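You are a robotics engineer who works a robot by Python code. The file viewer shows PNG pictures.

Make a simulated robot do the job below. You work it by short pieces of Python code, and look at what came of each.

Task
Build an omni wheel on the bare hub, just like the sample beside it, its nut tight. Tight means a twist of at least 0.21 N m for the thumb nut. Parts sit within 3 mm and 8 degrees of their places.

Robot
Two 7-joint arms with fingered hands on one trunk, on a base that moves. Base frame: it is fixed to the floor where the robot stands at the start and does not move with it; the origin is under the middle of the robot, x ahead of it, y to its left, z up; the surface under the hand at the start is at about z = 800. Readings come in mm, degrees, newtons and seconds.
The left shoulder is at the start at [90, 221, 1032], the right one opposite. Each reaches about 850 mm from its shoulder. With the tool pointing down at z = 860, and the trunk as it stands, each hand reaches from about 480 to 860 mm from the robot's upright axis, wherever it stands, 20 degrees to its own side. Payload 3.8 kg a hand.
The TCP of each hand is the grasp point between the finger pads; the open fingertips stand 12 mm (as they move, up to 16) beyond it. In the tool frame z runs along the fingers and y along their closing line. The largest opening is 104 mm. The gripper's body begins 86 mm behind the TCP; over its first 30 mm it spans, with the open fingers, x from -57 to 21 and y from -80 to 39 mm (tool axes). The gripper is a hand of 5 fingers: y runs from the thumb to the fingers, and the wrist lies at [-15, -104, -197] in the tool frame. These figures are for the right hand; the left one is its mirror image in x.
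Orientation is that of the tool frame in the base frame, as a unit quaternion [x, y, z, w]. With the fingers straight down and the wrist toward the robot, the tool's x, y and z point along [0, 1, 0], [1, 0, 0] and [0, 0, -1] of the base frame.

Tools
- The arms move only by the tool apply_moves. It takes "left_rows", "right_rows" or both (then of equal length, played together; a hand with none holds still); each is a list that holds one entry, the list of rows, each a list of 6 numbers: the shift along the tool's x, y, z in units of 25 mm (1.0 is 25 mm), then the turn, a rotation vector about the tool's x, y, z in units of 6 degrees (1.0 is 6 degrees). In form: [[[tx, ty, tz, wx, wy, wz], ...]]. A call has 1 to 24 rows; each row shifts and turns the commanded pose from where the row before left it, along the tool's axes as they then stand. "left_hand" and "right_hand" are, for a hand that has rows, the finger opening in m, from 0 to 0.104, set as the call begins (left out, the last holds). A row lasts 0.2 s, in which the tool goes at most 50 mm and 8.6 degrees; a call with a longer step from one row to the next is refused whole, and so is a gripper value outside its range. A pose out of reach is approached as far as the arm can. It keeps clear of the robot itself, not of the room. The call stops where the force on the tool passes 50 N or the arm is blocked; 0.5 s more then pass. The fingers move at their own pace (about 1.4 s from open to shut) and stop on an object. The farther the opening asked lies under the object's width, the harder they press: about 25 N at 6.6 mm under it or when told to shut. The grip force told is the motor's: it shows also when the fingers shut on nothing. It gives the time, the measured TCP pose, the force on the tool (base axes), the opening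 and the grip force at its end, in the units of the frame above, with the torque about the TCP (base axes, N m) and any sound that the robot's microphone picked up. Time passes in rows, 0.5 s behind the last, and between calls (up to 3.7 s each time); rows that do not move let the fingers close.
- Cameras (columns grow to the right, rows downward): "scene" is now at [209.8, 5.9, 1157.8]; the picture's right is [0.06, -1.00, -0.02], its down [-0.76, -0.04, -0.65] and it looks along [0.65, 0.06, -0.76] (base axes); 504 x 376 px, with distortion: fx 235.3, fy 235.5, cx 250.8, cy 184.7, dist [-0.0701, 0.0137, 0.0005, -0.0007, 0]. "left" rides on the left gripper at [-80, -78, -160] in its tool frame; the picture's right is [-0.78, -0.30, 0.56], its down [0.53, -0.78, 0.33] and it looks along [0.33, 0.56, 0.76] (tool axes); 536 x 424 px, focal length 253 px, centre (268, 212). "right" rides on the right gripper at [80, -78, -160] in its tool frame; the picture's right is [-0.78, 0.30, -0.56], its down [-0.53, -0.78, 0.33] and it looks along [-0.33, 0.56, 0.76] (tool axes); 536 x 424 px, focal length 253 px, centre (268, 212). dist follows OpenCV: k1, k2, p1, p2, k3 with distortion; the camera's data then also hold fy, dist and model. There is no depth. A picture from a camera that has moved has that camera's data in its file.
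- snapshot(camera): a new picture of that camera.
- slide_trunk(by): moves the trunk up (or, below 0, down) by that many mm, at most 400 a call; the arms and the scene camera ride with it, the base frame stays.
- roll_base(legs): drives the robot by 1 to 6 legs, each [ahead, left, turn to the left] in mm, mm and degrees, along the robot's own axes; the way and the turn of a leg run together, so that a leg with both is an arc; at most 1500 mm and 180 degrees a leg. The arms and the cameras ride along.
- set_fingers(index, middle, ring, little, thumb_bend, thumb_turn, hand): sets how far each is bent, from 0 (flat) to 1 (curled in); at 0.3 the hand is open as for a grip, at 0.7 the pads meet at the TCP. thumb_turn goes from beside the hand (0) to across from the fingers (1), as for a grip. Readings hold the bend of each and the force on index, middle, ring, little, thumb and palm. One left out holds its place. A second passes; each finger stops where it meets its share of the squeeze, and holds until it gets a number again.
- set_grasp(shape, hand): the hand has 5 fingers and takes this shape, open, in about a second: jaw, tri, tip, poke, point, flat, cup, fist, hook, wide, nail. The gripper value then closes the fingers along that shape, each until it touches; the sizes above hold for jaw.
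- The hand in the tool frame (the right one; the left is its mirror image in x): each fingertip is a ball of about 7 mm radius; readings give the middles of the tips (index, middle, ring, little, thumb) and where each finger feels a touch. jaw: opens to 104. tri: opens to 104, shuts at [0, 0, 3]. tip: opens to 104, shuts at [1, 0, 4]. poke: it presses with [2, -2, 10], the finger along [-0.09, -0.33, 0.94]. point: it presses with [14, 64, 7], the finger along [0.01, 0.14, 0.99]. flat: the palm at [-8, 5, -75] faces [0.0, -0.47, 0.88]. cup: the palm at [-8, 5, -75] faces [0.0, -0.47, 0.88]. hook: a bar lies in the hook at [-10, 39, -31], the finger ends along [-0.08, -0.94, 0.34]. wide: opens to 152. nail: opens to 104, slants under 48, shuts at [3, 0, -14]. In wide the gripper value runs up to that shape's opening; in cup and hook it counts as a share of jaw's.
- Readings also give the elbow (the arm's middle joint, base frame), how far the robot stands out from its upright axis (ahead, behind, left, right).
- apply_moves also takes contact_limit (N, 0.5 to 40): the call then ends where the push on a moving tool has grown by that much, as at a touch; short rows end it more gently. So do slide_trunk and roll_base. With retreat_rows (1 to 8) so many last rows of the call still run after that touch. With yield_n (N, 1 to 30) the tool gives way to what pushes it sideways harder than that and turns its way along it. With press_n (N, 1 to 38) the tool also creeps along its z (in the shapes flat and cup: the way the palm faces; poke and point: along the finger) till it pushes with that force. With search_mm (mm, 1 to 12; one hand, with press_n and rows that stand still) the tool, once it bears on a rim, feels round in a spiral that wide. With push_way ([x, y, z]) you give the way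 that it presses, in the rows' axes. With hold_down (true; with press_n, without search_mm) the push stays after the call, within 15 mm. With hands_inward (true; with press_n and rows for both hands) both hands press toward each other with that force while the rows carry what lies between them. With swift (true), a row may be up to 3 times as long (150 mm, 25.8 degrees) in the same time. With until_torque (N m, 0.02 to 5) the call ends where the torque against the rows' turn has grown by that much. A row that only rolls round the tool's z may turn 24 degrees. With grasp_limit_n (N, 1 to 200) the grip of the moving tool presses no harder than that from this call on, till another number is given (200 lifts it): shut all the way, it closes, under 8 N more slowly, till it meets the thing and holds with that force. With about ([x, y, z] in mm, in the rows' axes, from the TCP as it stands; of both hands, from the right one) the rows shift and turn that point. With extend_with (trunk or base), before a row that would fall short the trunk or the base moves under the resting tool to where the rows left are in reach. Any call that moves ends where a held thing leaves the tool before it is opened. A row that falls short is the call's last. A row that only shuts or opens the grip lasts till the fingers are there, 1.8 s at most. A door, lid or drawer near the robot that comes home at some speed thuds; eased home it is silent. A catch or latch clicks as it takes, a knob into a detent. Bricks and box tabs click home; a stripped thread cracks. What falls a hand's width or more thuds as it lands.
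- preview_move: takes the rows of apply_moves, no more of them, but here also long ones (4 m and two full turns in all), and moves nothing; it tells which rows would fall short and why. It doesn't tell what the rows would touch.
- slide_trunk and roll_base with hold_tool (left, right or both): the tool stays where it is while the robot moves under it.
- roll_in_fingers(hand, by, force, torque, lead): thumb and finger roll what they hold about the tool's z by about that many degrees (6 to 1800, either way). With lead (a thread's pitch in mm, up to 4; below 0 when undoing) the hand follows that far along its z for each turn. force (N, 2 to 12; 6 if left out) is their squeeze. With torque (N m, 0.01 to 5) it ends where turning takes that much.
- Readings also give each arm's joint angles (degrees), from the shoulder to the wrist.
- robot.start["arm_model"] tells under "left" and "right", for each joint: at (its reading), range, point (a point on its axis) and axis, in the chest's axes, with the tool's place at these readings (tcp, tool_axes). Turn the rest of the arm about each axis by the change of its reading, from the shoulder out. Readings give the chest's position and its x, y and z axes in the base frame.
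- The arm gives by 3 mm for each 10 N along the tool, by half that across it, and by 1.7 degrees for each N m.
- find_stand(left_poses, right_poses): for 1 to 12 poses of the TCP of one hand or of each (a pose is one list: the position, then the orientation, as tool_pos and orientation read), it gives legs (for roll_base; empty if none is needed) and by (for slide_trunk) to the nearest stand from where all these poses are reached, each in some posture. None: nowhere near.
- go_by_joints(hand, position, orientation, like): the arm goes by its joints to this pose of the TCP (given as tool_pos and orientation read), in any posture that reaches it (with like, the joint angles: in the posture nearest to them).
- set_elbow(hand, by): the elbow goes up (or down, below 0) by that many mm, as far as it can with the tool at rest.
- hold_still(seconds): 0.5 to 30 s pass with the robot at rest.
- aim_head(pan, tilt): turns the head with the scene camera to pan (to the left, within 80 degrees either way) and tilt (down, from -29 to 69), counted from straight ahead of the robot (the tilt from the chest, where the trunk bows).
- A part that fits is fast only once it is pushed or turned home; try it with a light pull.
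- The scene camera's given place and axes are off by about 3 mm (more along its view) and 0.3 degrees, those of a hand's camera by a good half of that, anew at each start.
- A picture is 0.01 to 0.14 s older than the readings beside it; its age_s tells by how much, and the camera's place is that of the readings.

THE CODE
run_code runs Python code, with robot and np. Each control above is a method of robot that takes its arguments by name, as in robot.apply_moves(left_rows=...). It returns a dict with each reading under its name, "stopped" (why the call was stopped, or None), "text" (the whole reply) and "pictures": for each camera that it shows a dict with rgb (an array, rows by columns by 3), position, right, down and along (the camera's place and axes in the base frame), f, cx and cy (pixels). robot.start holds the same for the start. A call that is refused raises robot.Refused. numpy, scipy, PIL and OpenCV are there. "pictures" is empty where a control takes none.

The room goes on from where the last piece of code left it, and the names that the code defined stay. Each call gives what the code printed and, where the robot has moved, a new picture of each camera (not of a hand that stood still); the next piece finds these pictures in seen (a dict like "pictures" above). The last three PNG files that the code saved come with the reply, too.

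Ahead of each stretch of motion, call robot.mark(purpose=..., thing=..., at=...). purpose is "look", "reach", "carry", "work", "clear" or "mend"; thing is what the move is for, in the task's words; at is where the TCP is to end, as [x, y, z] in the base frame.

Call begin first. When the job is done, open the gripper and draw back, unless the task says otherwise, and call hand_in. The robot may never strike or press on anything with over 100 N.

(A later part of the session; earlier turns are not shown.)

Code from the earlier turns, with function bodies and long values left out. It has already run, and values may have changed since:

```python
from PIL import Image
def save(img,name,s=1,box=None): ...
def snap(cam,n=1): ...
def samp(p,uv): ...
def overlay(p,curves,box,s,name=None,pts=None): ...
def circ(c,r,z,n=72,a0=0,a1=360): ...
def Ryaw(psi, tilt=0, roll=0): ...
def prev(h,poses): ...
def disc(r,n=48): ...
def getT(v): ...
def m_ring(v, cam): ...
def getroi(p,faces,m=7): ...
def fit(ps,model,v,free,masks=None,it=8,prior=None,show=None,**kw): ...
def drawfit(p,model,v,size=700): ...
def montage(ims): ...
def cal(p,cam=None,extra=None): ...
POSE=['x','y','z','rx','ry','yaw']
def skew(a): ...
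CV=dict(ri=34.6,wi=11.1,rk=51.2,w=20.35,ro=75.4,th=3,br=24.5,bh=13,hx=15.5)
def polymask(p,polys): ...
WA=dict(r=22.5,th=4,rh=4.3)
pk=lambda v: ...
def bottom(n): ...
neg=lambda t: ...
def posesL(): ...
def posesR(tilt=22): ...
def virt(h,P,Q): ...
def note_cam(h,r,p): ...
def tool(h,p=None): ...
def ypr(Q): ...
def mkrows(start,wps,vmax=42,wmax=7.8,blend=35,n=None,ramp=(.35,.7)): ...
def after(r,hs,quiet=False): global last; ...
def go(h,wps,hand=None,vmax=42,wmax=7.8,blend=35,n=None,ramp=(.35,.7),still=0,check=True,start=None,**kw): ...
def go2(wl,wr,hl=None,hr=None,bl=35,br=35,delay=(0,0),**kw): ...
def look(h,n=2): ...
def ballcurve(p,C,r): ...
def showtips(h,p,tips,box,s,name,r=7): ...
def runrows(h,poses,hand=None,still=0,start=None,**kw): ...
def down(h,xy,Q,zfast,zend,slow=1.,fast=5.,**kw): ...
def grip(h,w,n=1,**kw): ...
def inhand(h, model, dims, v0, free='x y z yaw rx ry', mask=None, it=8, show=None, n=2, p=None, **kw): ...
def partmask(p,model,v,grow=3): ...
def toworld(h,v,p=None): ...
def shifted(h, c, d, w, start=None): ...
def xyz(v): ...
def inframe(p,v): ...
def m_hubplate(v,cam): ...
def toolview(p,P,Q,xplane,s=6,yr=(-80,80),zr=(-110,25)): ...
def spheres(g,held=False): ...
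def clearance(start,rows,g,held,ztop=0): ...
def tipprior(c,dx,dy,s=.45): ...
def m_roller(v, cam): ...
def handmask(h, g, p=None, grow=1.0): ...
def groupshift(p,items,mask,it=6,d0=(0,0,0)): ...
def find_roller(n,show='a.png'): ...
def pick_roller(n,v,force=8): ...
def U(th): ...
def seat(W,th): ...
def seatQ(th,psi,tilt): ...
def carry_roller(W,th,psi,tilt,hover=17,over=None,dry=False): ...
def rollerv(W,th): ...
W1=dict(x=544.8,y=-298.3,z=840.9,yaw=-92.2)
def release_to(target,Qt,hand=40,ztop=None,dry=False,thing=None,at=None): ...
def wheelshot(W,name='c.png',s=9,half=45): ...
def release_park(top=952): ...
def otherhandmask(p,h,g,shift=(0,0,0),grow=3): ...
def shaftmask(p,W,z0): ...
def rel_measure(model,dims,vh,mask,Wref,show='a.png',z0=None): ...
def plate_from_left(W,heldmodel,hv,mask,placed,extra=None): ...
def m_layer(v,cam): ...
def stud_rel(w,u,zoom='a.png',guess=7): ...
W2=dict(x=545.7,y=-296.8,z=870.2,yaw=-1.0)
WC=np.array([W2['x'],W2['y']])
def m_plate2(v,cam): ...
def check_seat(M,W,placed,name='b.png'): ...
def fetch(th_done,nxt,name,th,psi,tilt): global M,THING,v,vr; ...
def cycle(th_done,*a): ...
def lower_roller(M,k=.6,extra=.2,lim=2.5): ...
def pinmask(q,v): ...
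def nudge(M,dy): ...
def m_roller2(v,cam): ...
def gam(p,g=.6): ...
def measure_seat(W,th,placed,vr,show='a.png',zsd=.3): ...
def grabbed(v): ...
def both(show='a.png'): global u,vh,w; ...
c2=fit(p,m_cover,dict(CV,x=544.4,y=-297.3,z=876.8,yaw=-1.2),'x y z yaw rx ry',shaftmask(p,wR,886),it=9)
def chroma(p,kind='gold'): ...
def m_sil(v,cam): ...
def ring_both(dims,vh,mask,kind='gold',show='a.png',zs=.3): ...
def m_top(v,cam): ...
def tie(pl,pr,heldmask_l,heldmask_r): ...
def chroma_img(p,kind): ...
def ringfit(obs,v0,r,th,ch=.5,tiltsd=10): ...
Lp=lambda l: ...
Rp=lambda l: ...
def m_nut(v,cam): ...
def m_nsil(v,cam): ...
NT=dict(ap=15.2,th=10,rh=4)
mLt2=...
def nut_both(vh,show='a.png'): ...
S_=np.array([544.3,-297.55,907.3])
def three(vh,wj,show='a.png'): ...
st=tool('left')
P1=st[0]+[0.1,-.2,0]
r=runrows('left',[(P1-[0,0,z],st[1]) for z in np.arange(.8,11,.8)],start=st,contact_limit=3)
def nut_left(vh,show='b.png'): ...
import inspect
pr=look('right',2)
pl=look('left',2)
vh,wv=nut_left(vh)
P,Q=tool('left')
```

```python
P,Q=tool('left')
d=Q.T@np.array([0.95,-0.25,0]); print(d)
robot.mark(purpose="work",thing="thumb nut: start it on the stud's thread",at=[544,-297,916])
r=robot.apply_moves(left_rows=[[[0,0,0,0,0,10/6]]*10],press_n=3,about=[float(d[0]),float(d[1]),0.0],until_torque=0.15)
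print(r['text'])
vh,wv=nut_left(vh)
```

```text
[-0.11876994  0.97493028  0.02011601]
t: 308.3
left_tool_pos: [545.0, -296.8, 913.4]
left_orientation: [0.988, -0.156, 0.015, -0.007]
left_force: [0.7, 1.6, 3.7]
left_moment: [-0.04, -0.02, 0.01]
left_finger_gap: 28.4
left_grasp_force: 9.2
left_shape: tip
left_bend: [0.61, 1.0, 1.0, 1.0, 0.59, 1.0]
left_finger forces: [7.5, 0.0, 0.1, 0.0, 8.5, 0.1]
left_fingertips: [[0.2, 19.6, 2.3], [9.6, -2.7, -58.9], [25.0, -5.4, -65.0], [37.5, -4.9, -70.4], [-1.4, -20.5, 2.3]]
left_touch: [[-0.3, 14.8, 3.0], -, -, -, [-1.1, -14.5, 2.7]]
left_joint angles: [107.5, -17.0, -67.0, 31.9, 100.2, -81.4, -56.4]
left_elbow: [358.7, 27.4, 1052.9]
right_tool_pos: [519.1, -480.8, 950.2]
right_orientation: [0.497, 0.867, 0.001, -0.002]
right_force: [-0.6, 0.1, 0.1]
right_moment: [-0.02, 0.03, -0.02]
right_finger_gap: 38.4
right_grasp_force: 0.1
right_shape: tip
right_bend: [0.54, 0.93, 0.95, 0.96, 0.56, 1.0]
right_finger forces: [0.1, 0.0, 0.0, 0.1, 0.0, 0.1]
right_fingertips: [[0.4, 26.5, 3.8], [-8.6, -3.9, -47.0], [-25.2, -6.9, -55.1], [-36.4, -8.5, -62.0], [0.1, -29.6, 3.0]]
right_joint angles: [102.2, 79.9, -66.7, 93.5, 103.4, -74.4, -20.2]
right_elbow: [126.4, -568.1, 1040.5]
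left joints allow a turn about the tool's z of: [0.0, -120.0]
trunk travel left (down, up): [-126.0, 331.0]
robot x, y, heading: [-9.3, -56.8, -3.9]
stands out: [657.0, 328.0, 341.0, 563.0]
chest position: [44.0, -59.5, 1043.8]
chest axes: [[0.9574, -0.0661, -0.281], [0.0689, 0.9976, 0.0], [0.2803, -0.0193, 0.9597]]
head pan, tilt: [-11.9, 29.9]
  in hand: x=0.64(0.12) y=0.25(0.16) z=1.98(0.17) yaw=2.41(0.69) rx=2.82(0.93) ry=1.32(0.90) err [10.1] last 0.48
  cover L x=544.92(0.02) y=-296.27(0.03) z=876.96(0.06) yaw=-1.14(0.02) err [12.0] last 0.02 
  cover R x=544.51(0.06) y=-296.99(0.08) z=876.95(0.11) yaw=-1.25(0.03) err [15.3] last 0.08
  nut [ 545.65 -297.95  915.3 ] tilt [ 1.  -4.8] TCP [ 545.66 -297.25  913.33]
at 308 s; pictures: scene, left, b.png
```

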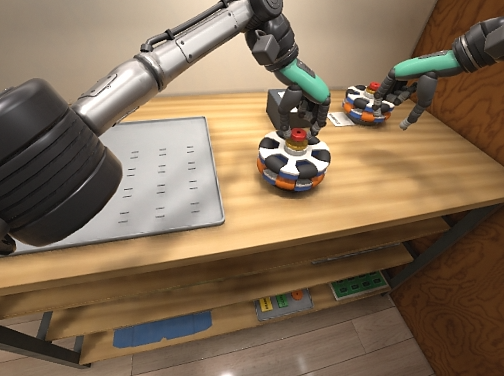

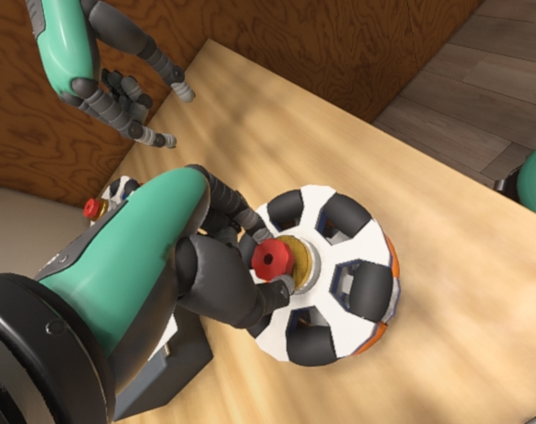

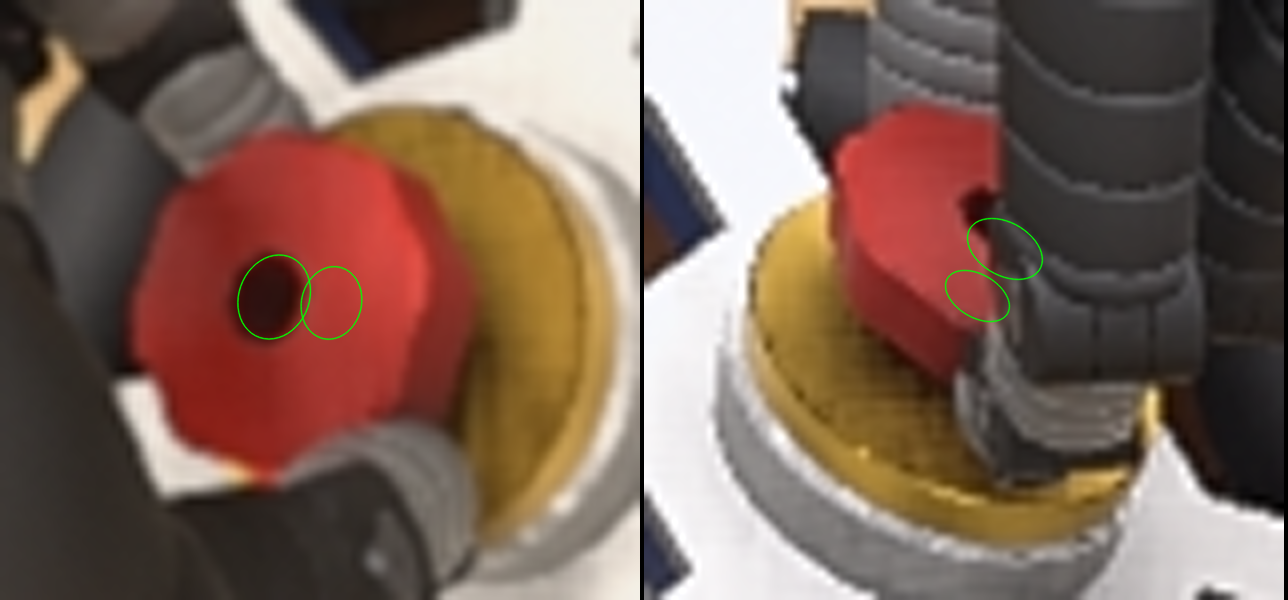

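```python
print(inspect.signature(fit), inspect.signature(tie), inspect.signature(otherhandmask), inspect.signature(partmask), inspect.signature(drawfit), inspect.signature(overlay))
pl=look('left',3); pr=look('right',3)
ring=dict(WA,x=544.2,y=-297.5,z=897,yaw=0)
ql,qr,sh=tie(pl,pr,mLt2*partmask(pl,m_nut,wv,4)*partmask(pl,m_ring,ring,3),otherhandmask(pr,'left',29)*partmask(pr,m_nut,wv,5)*partmask(pr,m_ring,ring,3))
ims=[]
for z in (918.5,917,915.5):
    ims.append(montage([overlay(ql,[circ(S_,4,z)],(235,222,315,297),6),overlay(qr,[circ(S_,4,z)],(112,50,192,125),6)]))
Image.fromarray(np.vstack(ims)).save('b.png')
```

```text
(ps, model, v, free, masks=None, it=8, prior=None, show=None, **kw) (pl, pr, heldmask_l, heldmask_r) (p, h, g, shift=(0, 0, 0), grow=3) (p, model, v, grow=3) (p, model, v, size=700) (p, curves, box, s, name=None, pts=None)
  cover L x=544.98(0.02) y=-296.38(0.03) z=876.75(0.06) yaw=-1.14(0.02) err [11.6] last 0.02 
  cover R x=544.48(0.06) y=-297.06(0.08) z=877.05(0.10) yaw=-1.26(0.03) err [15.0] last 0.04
at 308 s; pictures: b.png
```

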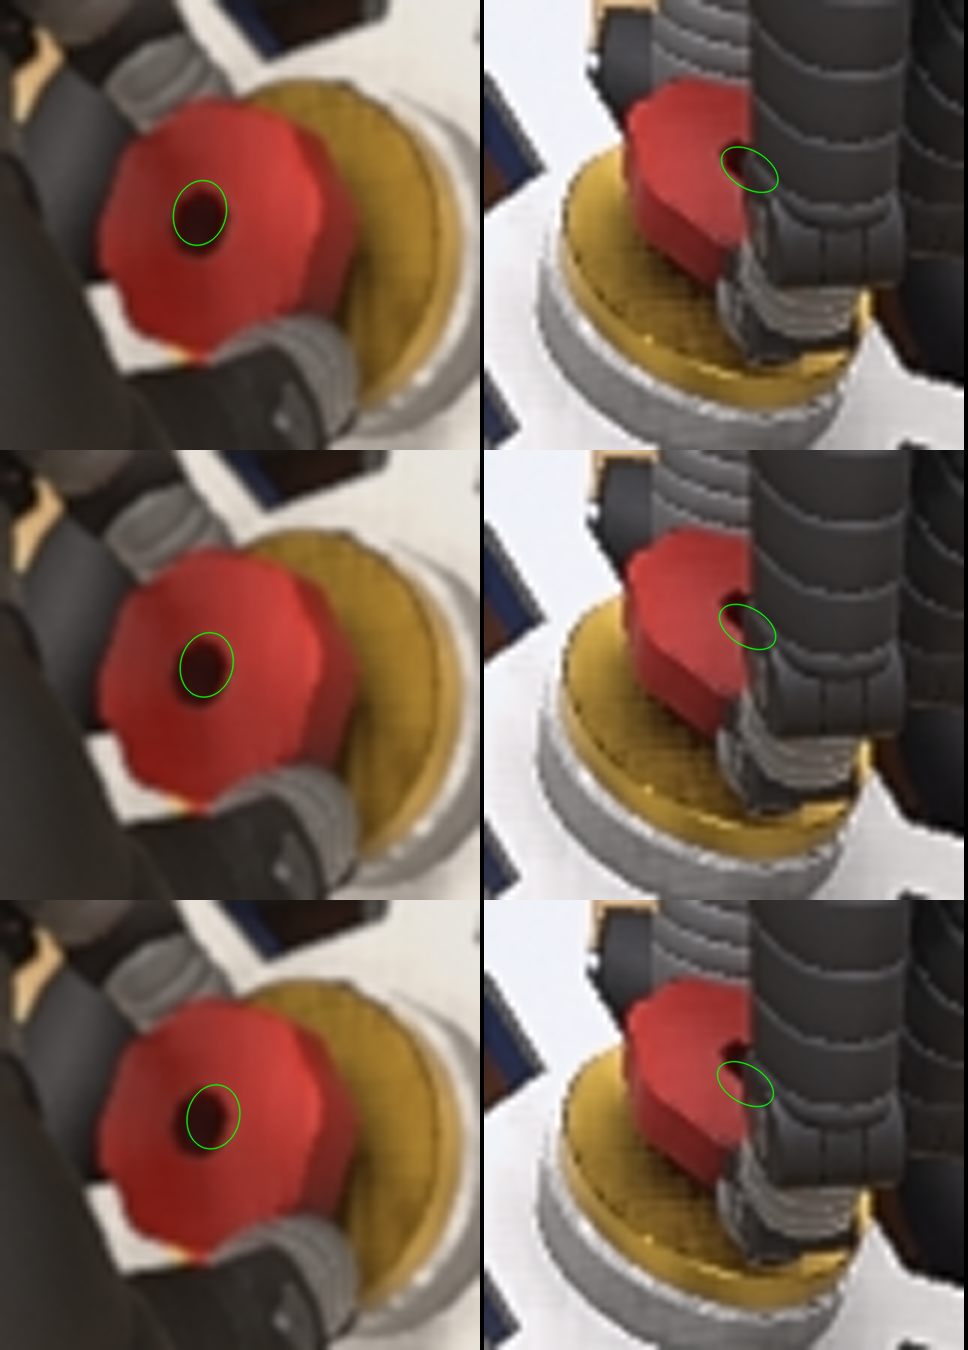

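```python
robot.mark(purpose="work",thing="thumb nut: light pull to check that the thread has caught",at=[545,-297,916.5])
r=robot.apply_moves(left_rows=[[[0,0,-0.8/25,0,0,0]]*5],contact_limit=6)
after(r,['left'])
print(r['text'][:900])
def nutshot(zs,name='b.png'):
    pl=look('left',3); pr=look('right',3)
    ring=dict(WA,x=544.2,y=-297.5,z=897,yaw=0); w=dict(NT,x=S_[0],y=S_[1],z=zs[0],yaw=0)
    ql,qr,sh=tie(pl,pr,mLt2*partmask(pl,m_nut,w,6)*partmask(pl,m_ring,ring,3),otherhandmask(pr,'left',29)*partmask(pr,m_nut,w,6)*partmask(pr,m_ring,ring,3))
    print('TCP tied',np.round(tool('left',pl)[0]+sh,2),np.round(ypr(tool('left',pl)[1]),1))
    ims=[montage([overlay(ql,[circ(S_,4,z)],(235,222,315,297),6),overlay(qr,[circ(S_,4,z)],(112,50,192,125),6)]) for z in zs]
    Image.fromarray(np.vstack(ims)).save(name); return ql,qr
ql,qr=nutshot([918.5,920.5])
```

```text
left t 309.5 P [ 545. -296.  916.] ypr [-107.83   -1.13    1.41] F [0.0, 0.7, -1.7] gap 28.7 grip 8.9 q [110, -16, -74, 32, 108, -79, -57]
  + {'left_touch': [[0.7, 14.0, 2.5], None, None, None, [0.0, -16.6, 1.8]], "left joints allow a turn about the tool's z of": [0.0, -120.0]}
t: 309.5
left_tool_pos: [544.0, -296.5, 915.2]
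left_orientation: [0.988, -0.156, 0.014, -0.007]
left_force: [0.0, 0.7, -1.7]
left_moment: [-0.04, 0.0, 0.02]
left_finger_gap: 28.7
left_grasp_force: 8.9
left_shape: tip
left_bend: [0.61, 1.0, 1.0, 1.0, 0.58, 1.0]
left_finger forces: [7.2, 0.0, 0.0, 0.0, 7.4, 0.0]
left_fingertips: [[0.2, 19.6, 2.3], [9.6, -2.7, -58.9], [25.0, -5.4, -65.0], [37.5, -4.9, -70.4], [-0.2, -20.9, 1.4]]
left_touch: [[0.7, 14.0, 2.5], -, -, -, [0.0, -16.6, 1.8]]
left_joint angles: [109.6, -16.0, -74.3, 32.2, 108.2, -79.2, -56.8]
left_elbow: [359.9, 30.7, 1059.1]
right_tool_pos: [519.3, -481.3, 950.3]
right_orientation: [0.497, 0.867, 0.001, -0.002]
right_force: [-0.1, 0.9, 0.5]
right_moment: [0.0, 0.04, -0.02]
right_finger_gap: 38.4
right_grasp_force: 0.0
right_shape: tip
right_bend: [0.54, 0.93, 0.95, 0.96, 0.56, 1.0]
right_finger forces: [0.1, 0.0, 0.0, 0.0, 0.0, 
  cover L x=544.21(0.02) y=-295.79(0.03) z=878.72(0.06) yaw=-1.13(0.02) err [11.3] last 0.08 
  cover R x=544.49(0.06) y=-297.00(0.09) z=876.76(0.12) yaw=-1.27(0.03) err [15.6] last 0.08
TCP tied [ 545.17 -297.3   914.42] [-107.8   -1.1    1.4]
at 310 s; pictures: scene, b.png
```

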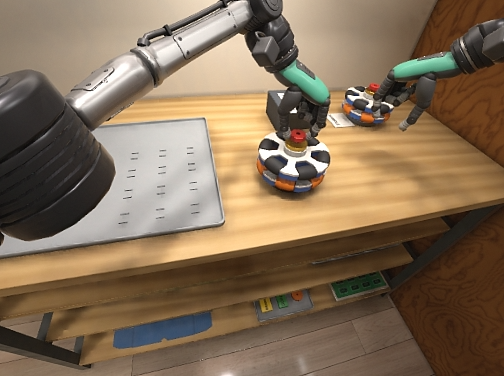

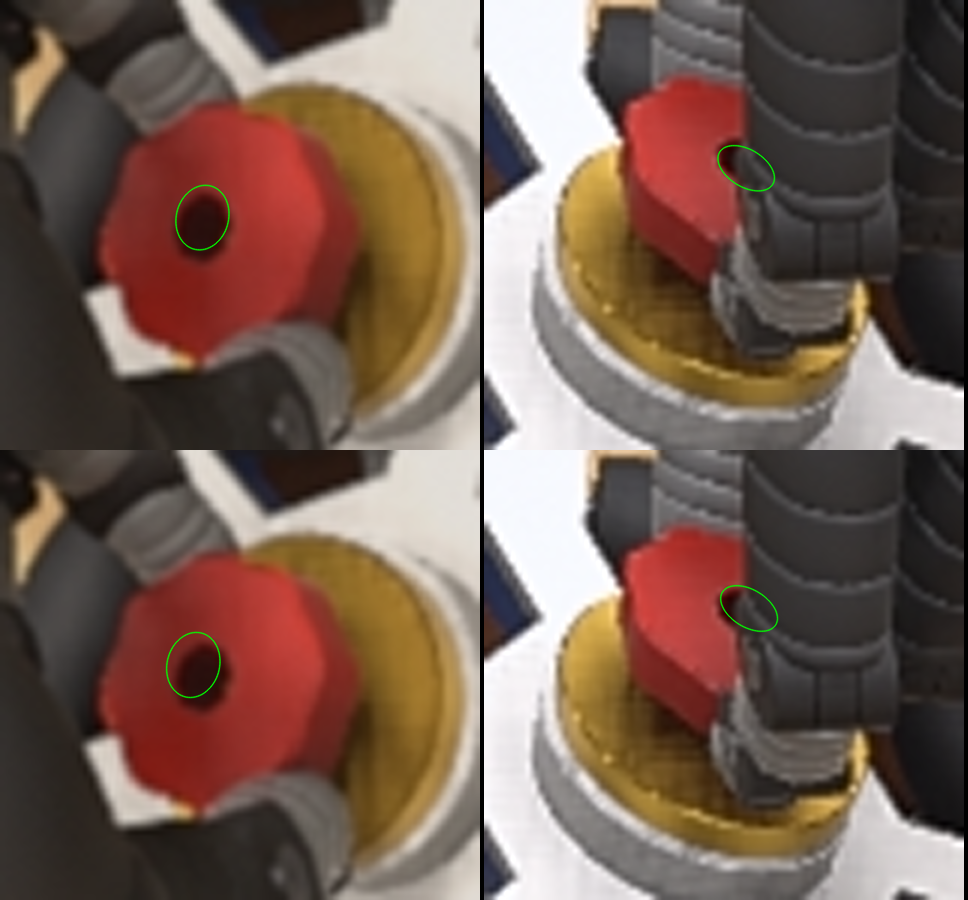

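```python
from scipy.spatial.transform import Rotation as Rot, Slerp
P,Q=tool('left'); print(P,ypr(Q))
Pt=P+np.array([-0.9,-0.25,2.6]); Qt=Ryaw(-17.8,0)
sl=Slerp([0,1],Rot.from_matrix(np.array([Q,Qt])))
wps=[(P,Q)]+[(P+(Pt-P)*min(1,k/8),sl(k/11).as_matrix()) for k in range(1,12)]
robot.mark(purpose="work",thing="thumb nut: new grip to run it down the stud",at=[544,-297,917.5])
r=runrows('left',wps,start=(P,Q),hand=42)
after(r,['left'])
ql,qr=nutshot([918.5])
```

```text
[ 544.98743186 -295.95165063  916.0107839 ] [-107.83   -1.13    1.41]
left t 313.2 P [ 545.3 -296.4  919.4] ypr [-1.745e+01 -2.000e-01  1.000e-02] F [0.6, -0.3, -0.4] gap 43.0 grip 0.1 q [121, -8, -92, 68, 71, -75, 67]
  + {"left joints allow a turn about the tool's z of": [90.0, -30.0]}
left t 313.2 P [ 545.3 -296.4  919.4] ypr [-1.745e+01 -2.000e-01  1.000e-02] F [0.6, -0.3, -0.4] gap 43.0 grip 0.1 q [121, -8, -92, 68, 71, -75, 67]
  + {"left joints allow a turn about the tool's z of": [90.0, -30.0]}
  cover L x=545.40(0.04) y=-296.75(0.02) z=877.72(0.08) yaw=-1.03(0.02) err [12.3] last 0.04 
  cover R x=544.51(0.07) y=-297.12(0.08) z=877.03(0.13) yaw=-1.25(0.04) err [15.1] last 0.02
TCP tied [ 544.27 -296.76  918.77] [-17.4  -0.2   0. ]
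at 313 s; pictures: scene, left, b.png
```

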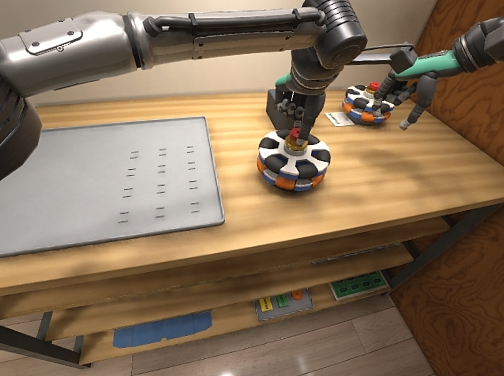

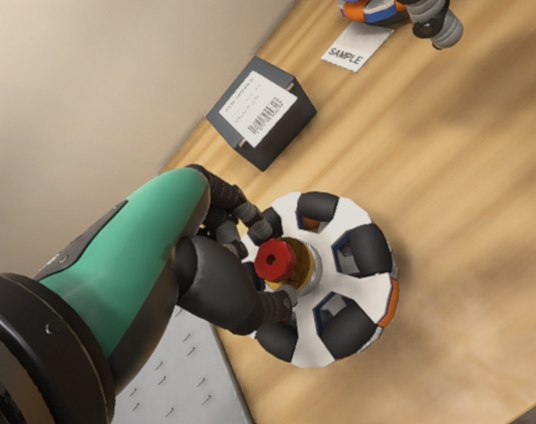

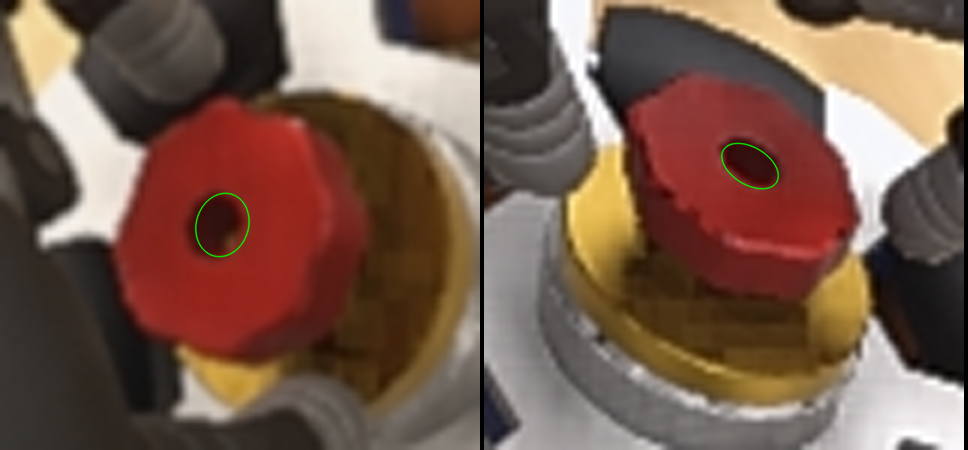

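```python
robot.mark(purpose="work",thing="thumb nut: run it down the stud",at=[544,-297,915])
r=robot.roll_in_fingers(hand='left',by=720,force=6,torque=0.25,lead=2.0)
print(r['text'][:1300]); print(r['stopped'])
print([k for k in r if 'roll' in k or 'sound' in k])
ql,qr=nutshot([916.5,915.5,914.5])
```

```text
t: 355.7
left_tool_pos: [543.0, -297.0, 913.3]
left_orientation: [0.808, 0.589, 0.0, -0.001]
left_force: [-0.4, -0.1, 0.3]
left_mean force: [0.12, -0.26, 0.06]
left_moment: [0.0, 0.01, 0.0]
left_finger_gap: 35.6
left_grasp_force: 0.0
left_shape: tip
left_bend: [0.56, 0.95, 0.97, 0.98, 0.55, 1.0]
left_finger forces: [0.1, 0.0, 0.1, 0.1, 0.0, 0.0]
left_fingertips: [[0.3, 23.7, 4.2], [8.2, -2.7, -50.2], [23.7, -6.1, -58.1], [36.5, -7.0, -65.0], [0.2, -26.2, 1.9]]
left_joint angles: [120.5, -8.3, -92.8, 68.8, 71.1, -74.9, 67.4]
left_elbow: [366.8, 68.2, 1105.1]
right_tool_pos: [518.6, -483.0, 949.6]
right_orientation: [0.497, 0.867, 0.001, -0.002]
right_force: [0.1, 0.0, -0.4]
right_mean force: [0.23, 0.08, -0.2]
right_moment: [0.01, 0.03, -0.04]
right_finger_gap: 38.4
right_grasp_force: 0.0
right_shape: tip
right_bend: [0.54, 0.93, 0.95, 0.96, 0.56, 1.0]
right_finger forces: [0.0, 0.1, 0.0, 0.0, 0.0, 0.0]
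right_fingertips: [[0.4, 26.5, 3.8], [-8.6, -3.9, -47.0], [-25.2, -6.9, -55.1], [-36.4, -8.5, -62.0], [0.1, -29.6, 3.0]]
right_joint angles: [102.2, 79.9, -66.7, 93.5, 103.5, -74.4, -20.2]
right_elbow: [125.2, -570.7, 1041.5]
trunk travel left (down, up): [-126.0, 331.0]
robot x, y, heading: [-9.3, -56.8, -3.9]
stands out: [614.0, 328.0, 341.0, 564.0]
chest position: [45.1, -60.0, 
None
['fingers rolled']
  cover L x=545.75(0.04) y=-296.45(0.03) z=875.79(0.07) yaw=-1.07(0.02) err [11.9] last 0.05 
  cover R x=544.56(0.08) y=-296.97(0.09) z=876.89(0.14) yaw=-1.28(0.04) err [15.0] last 0.12
TCP tied [ 543.76 -296.53  914.9 ] [-17.7  -0.1   0.1]
at 356 s; pictures: scene, left, b.png
```

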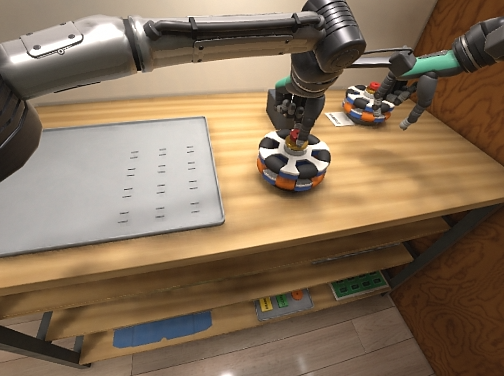

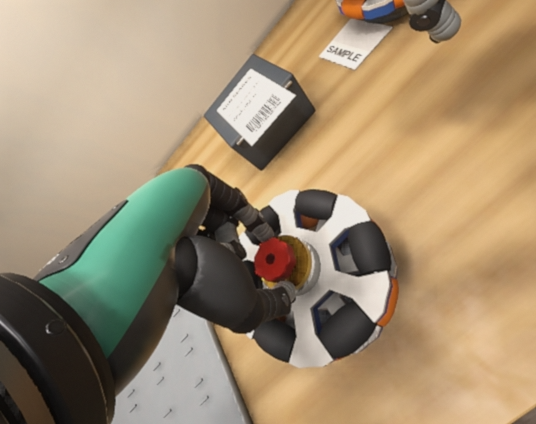

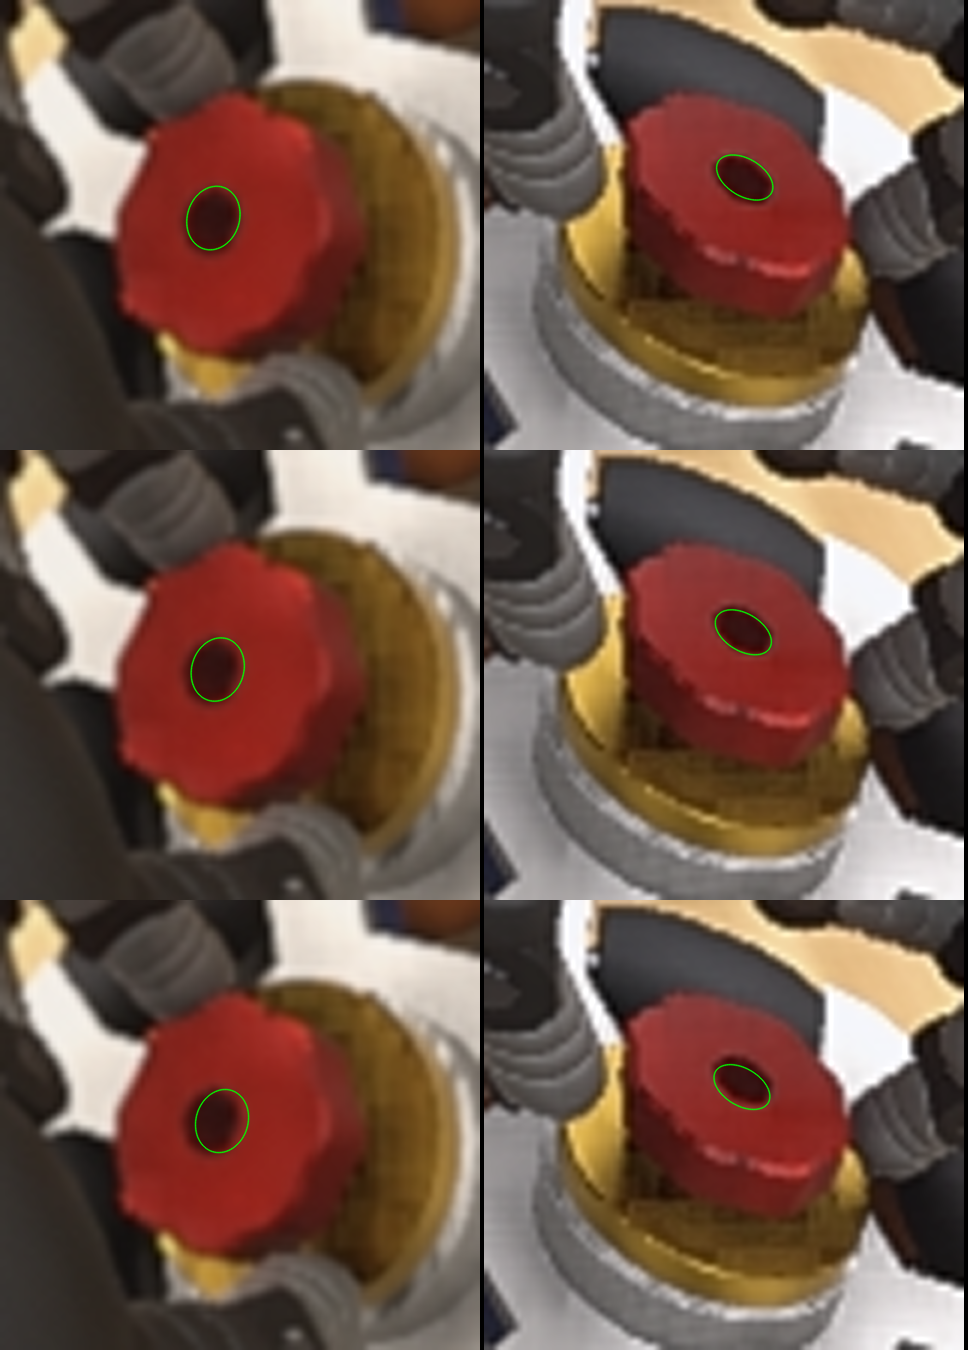

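```python
print(r['text'][1300:], r['fingers rolled'])
robot.mark(purpose="work",thing="thumb nut: run it down until it seats",at=[544,-297,909])
r=robot.roll_in_fingers(hand='left',by=1800,force=6,torque=0.25,lead=1.25)
print(r['text'][:520]); print(r['text'][1300:]); print(r['stopped'], r['fingers rolled'])
ql,qr=nutshot([913,911.5,910])
```

```text
1043.2]
chest axes: [[0.9573, -0.0662, -0.2814], [0.069, 0.9976, 0.0002], [0.2808, -0.0196, 0.9596]]
head pan, tilt: [-11.9, 29.9]
fingers rolled: 717.0
strokes: 20 717.0
t: 430.2
left_tool_pos: [540.9, -294.3, 923.9]
left_orientation: [0.844, 0.536, 0.003, -0.003]
left_force: [2.7, -0.7, 0.0]
left_mean force: [4.43, -1.54, -0.44]
left_moment: [0.01, -0.02, 0.04]
left_finger_gap: 12.2
left_grasp_force: 9.0
left_shape: tip
left_bend: [0.62, 1.0, 1.0, 1.0, 0.72, 1.0]
left_finger forces: [4.1, 0.0, 0.1, 0.0, 0.0, 0.1]
left_fingertips: [[-0.8, 18.0, 2.6], [9.3, -2.0, -59.1], [25.1, -5.0, -66.0], [37.1, -4.4, -70.0], [-1.5, 6.2, -0.9]]
left_touch: [[-2.0, 16.3, 8.3], -, -, -, -]
left_joi
8.0, 341.0, 564.0]
chest position: [45.6, -60.1, 1044.5]
chest axes: [[0.9572, -0.0661, -0.2817], [0.069, 0.9976, 0.0003], [0.281, -0.0197, 0.9595]]
head pan, tilt: [-11.9, 29.9]
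fingers rolled: 619.0
strokes: 17
stopped: the grip shut on nothing
the grip shut on nothing 619.0
  cover L x=545.43(0.03) y=-296.43(0.02) z=877.41(0.07) yaw=-2.80(0.02) err [11.4] last 0.03 
  cover R x=544.35(0.07) y=-297.09(0.07) z=877.04(0.13) yaw=-2.85(0.04) err [15.1] last 0.04
TCP tied [ 542.12 -295.74  923.82] [-25.1  -0.1   0.4]
at 434 s; pictures: scene, left, b.png
```

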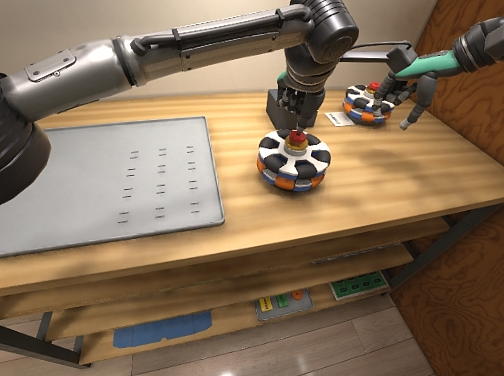

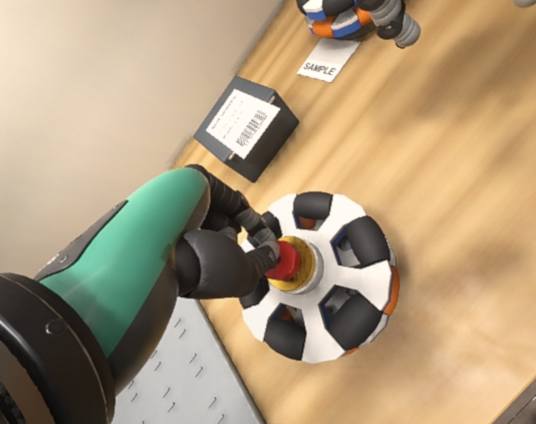

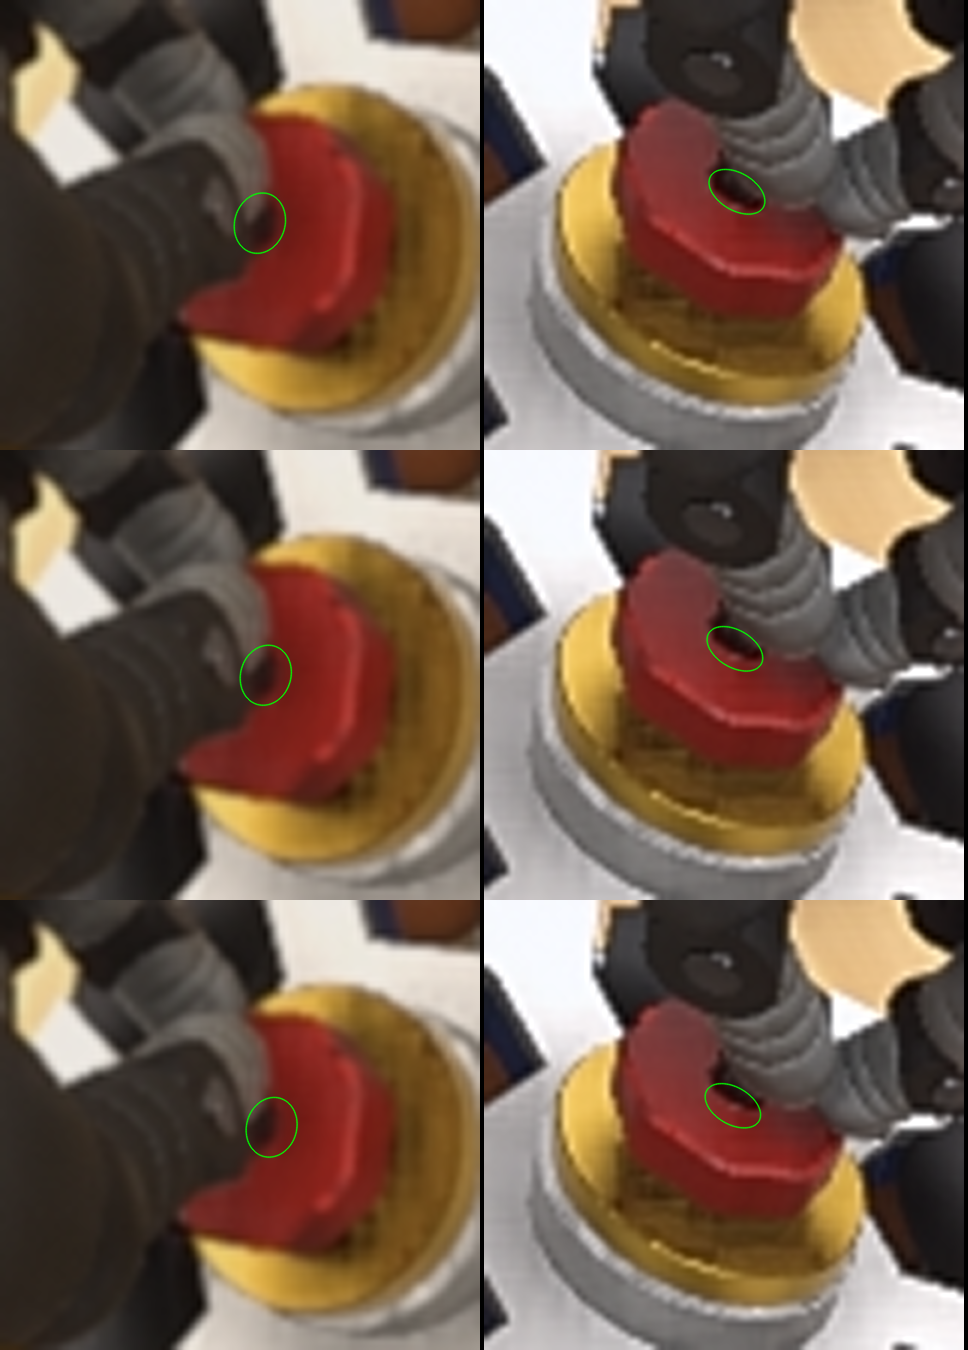

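```python
print(r['text'])
ps=snap('scene',6)
pl=look('left',4); pr=look('right',4)
save(ps['rgb'],'a.png',7,(245,70,405,205))
save(pr['rgb'],'b.png',6,(40,30,230,205))
save(pl['rgb'],'c.png',6,(225,180,410,370))
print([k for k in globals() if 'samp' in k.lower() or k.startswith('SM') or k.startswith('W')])
```

```text
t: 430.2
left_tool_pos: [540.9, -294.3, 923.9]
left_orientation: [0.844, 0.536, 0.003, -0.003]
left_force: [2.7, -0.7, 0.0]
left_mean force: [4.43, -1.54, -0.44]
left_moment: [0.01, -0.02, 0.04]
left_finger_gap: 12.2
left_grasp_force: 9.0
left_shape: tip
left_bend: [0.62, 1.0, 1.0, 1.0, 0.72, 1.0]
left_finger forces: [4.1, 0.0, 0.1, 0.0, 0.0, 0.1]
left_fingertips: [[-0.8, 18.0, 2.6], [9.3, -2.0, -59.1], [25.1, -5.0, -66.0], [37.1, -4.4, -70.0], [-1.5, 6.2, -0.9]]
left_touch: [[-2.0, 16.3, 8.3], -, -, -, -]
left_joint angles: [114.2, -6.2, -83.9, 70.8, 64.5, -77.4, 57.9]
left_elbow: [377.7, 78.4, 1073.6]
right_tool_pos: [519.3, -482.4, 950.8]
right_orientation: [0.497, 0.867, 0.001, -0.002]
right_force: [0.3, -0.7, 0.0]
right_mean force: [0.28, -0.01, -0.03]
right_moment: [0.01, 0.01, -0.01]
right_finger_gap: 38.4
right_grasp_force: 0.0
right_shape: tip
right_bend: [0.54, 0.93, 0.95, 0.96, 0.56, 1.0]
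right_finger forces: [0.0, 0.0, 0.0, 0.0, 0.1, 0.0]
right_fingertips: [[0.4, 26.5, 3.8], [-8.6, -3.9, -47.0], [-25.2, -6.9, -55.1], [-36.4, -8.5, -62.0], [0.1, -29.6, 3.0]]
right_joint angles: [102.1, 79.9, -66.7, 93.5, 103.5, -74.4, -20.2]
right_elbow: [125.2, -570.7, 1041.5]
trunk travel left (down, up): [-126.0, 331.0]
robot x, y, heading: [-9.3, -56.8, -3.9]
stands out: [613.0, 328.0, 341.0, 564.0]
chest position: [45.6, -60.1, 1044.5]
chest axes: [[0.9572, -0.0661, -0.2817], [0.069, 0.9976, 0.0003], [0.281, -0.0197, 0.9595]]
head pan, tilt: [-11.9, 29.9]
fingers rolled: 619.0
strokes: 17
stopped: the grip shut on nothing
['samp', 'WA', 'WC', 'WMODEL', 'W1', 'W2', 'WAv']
at 441 s; pictures: a.png, b.png, c.png
```

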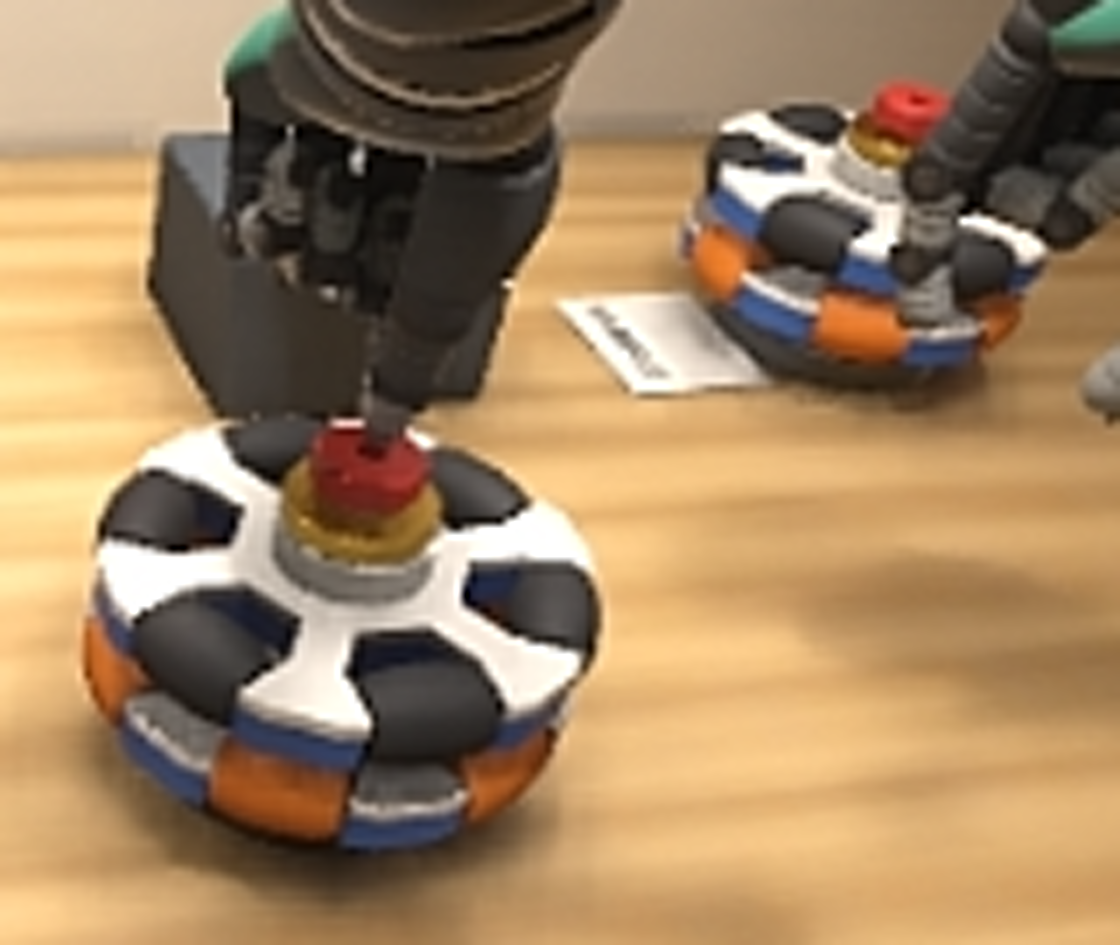

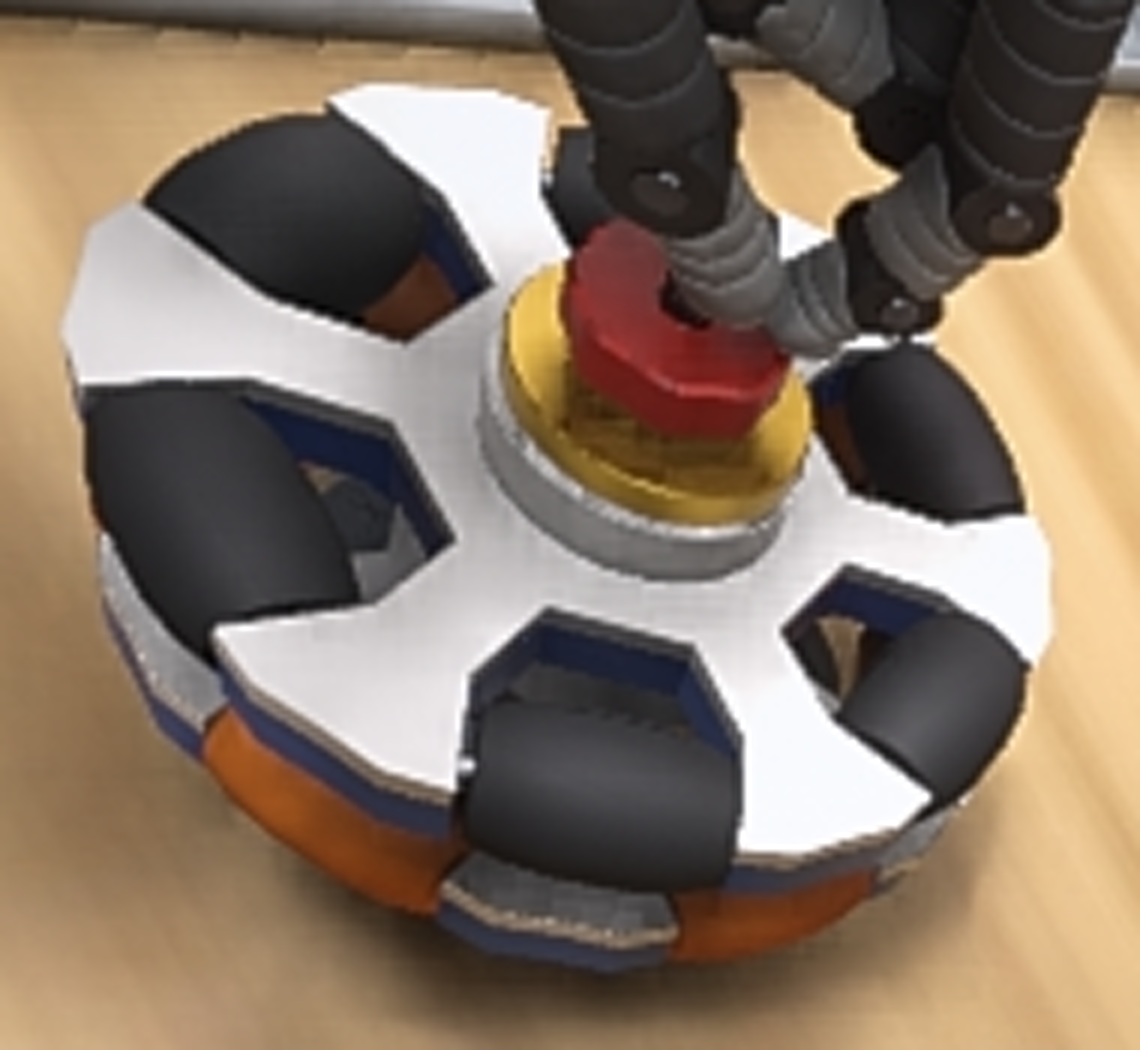

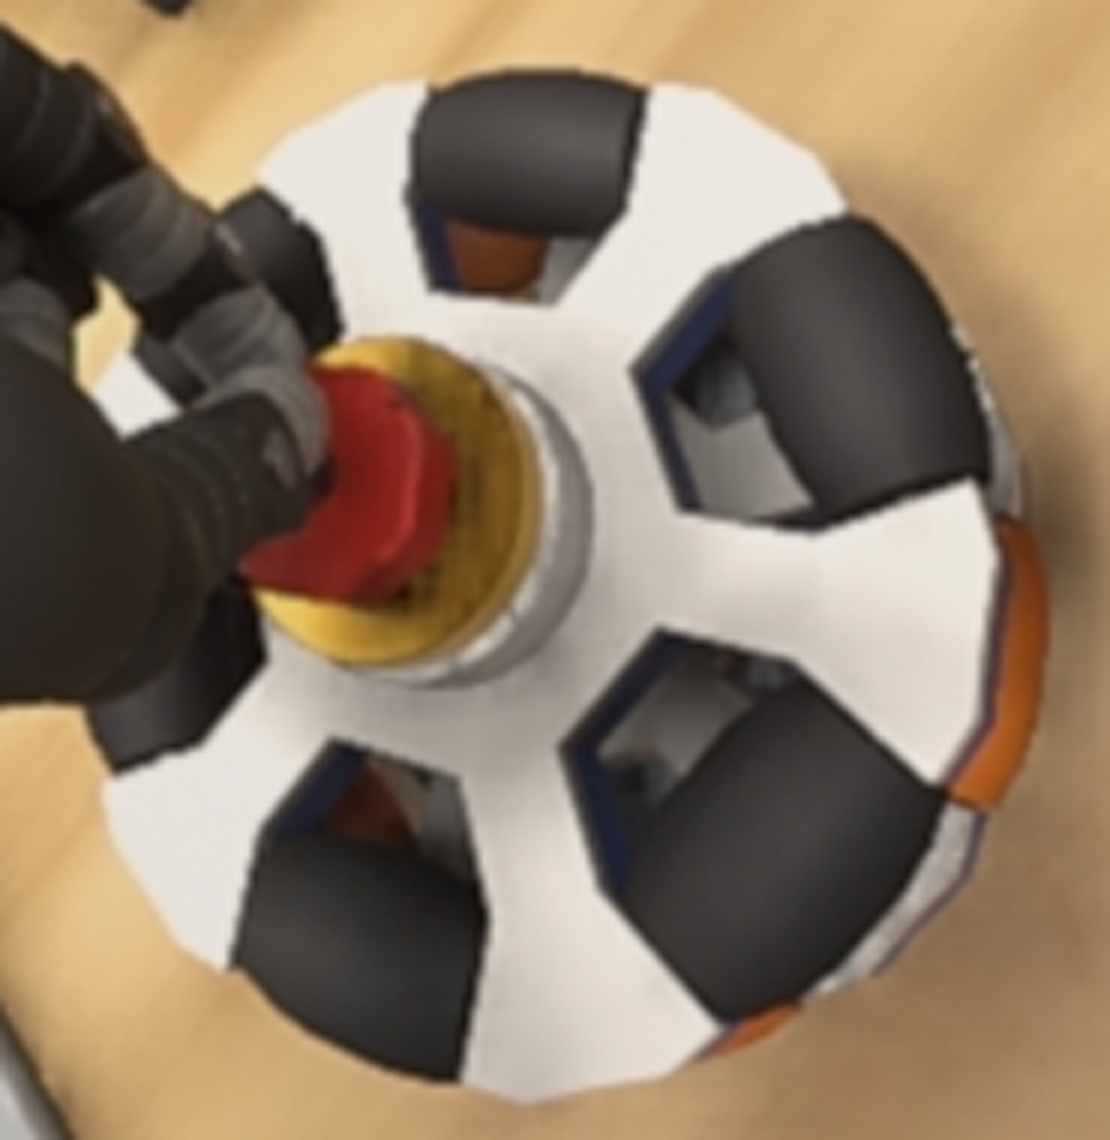

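```python
def desc(x,d=0):
    if isinstance(x,dict): return {k:desc(v,d+1) for k,v in x.items() if not k.startswith('_')} if d<1 else 'dict'+str(list(x)[:8])
    if isinstance(x,np.ndarray): return x.round(1).tolist() if x.size<10 else f'arr{x.shape}'
    if isinstance(x,(list,tuple)): return f'list{len(x)}'
    return x if not callable(x) else 'fn'
print(desc(samp)); print(desc(W1),desc(W2),desc(WC),desc(CV),desc(WA),desc(c2))
pics=[k for k,v in globals().items() if isinstance(v,dict) and 'rgb' in v]
for k in pics: print(k, np.round(globals()[k]['position']), np.round(globals()[k]['along'],2), globals()[k]['rgb'].shape)
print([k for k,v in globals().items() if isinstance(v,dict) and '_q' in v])
import os; print(os.getcwd(), os.listdir('.'))
save(vh['_q']['rgb'],'a.png',12,(70,165,150,240))
```

```text
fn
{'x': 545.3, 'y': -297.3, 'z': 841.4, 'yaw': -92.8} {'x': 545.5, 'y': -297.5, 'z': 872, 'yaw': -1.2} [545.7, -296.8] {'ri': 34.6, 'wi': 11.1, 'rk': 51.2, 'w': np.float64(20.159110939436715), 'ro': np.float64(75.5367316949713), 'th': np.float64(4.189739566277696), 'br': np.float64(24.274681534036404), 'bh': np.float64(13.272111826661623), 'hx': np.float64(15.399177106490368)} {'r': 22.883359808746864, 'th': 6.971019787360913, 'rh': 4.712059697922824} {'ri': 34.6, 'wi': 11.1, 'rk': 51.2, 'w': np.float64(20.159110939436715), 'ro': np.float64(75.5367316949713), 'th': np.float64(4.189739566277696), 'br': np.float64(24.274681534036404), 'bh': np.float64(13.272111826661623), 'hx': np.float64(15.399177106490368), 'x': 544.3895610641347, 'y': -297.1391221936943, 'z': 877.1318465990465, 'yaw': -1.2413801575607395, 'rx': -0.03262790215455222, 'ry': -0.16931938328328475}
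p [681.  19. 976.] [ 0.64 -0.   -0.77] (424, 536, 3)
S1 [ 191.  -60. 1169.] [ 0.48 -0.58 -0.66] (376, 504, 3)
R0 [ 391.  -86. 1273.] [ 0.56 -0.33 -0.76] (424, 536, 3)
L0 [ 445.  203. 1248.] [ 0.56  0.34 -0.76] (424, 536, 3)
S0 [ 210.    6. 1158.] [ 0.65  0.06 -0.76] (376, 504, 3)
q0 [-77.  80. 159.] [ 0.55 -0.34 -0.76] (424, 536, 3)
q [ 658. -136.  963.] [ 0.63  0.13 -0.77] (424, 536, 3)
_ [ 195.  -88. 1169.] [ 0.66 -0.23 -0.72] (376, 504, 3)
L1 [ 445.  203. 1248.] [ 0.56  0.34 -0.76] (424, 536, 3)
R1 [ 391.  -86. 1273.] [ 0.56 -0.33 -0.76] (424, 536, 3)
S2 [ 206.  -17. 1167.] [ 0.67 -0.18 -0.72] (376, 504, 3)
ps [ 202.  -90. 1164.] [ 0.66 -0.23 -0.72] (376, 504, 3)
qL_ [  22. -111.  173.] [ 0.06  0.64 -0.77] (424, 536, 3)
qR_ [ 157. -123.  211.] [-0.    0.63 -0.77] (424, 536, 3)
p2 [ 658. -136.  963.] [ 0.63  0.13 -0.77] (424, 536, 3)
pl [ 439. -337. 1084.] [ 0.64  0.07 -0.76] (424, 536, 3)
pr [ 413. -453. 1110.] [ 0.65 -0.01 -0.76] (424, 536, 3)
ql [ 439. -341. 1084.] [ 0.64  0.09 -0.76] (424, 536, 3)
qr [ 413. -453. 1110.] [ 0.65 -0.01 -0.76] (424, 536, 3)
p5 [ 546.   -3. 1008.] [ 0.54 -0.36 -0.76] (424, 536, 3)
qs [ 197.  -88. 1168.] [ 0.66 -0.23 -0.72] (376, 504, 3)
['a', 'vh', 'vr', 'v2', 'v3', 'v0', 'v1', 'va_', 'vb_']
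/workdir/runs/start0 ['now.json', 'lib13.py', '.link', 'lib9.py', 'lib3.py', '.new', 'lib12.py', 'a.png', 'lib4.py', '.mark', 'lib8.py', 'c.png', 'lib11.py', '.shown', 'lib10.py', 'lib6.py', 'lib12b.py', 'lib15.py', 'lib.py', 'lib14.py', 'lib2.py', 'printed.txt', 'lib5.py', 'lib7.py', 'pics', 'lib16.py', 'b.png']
at 441 s; pictures: a.png
```

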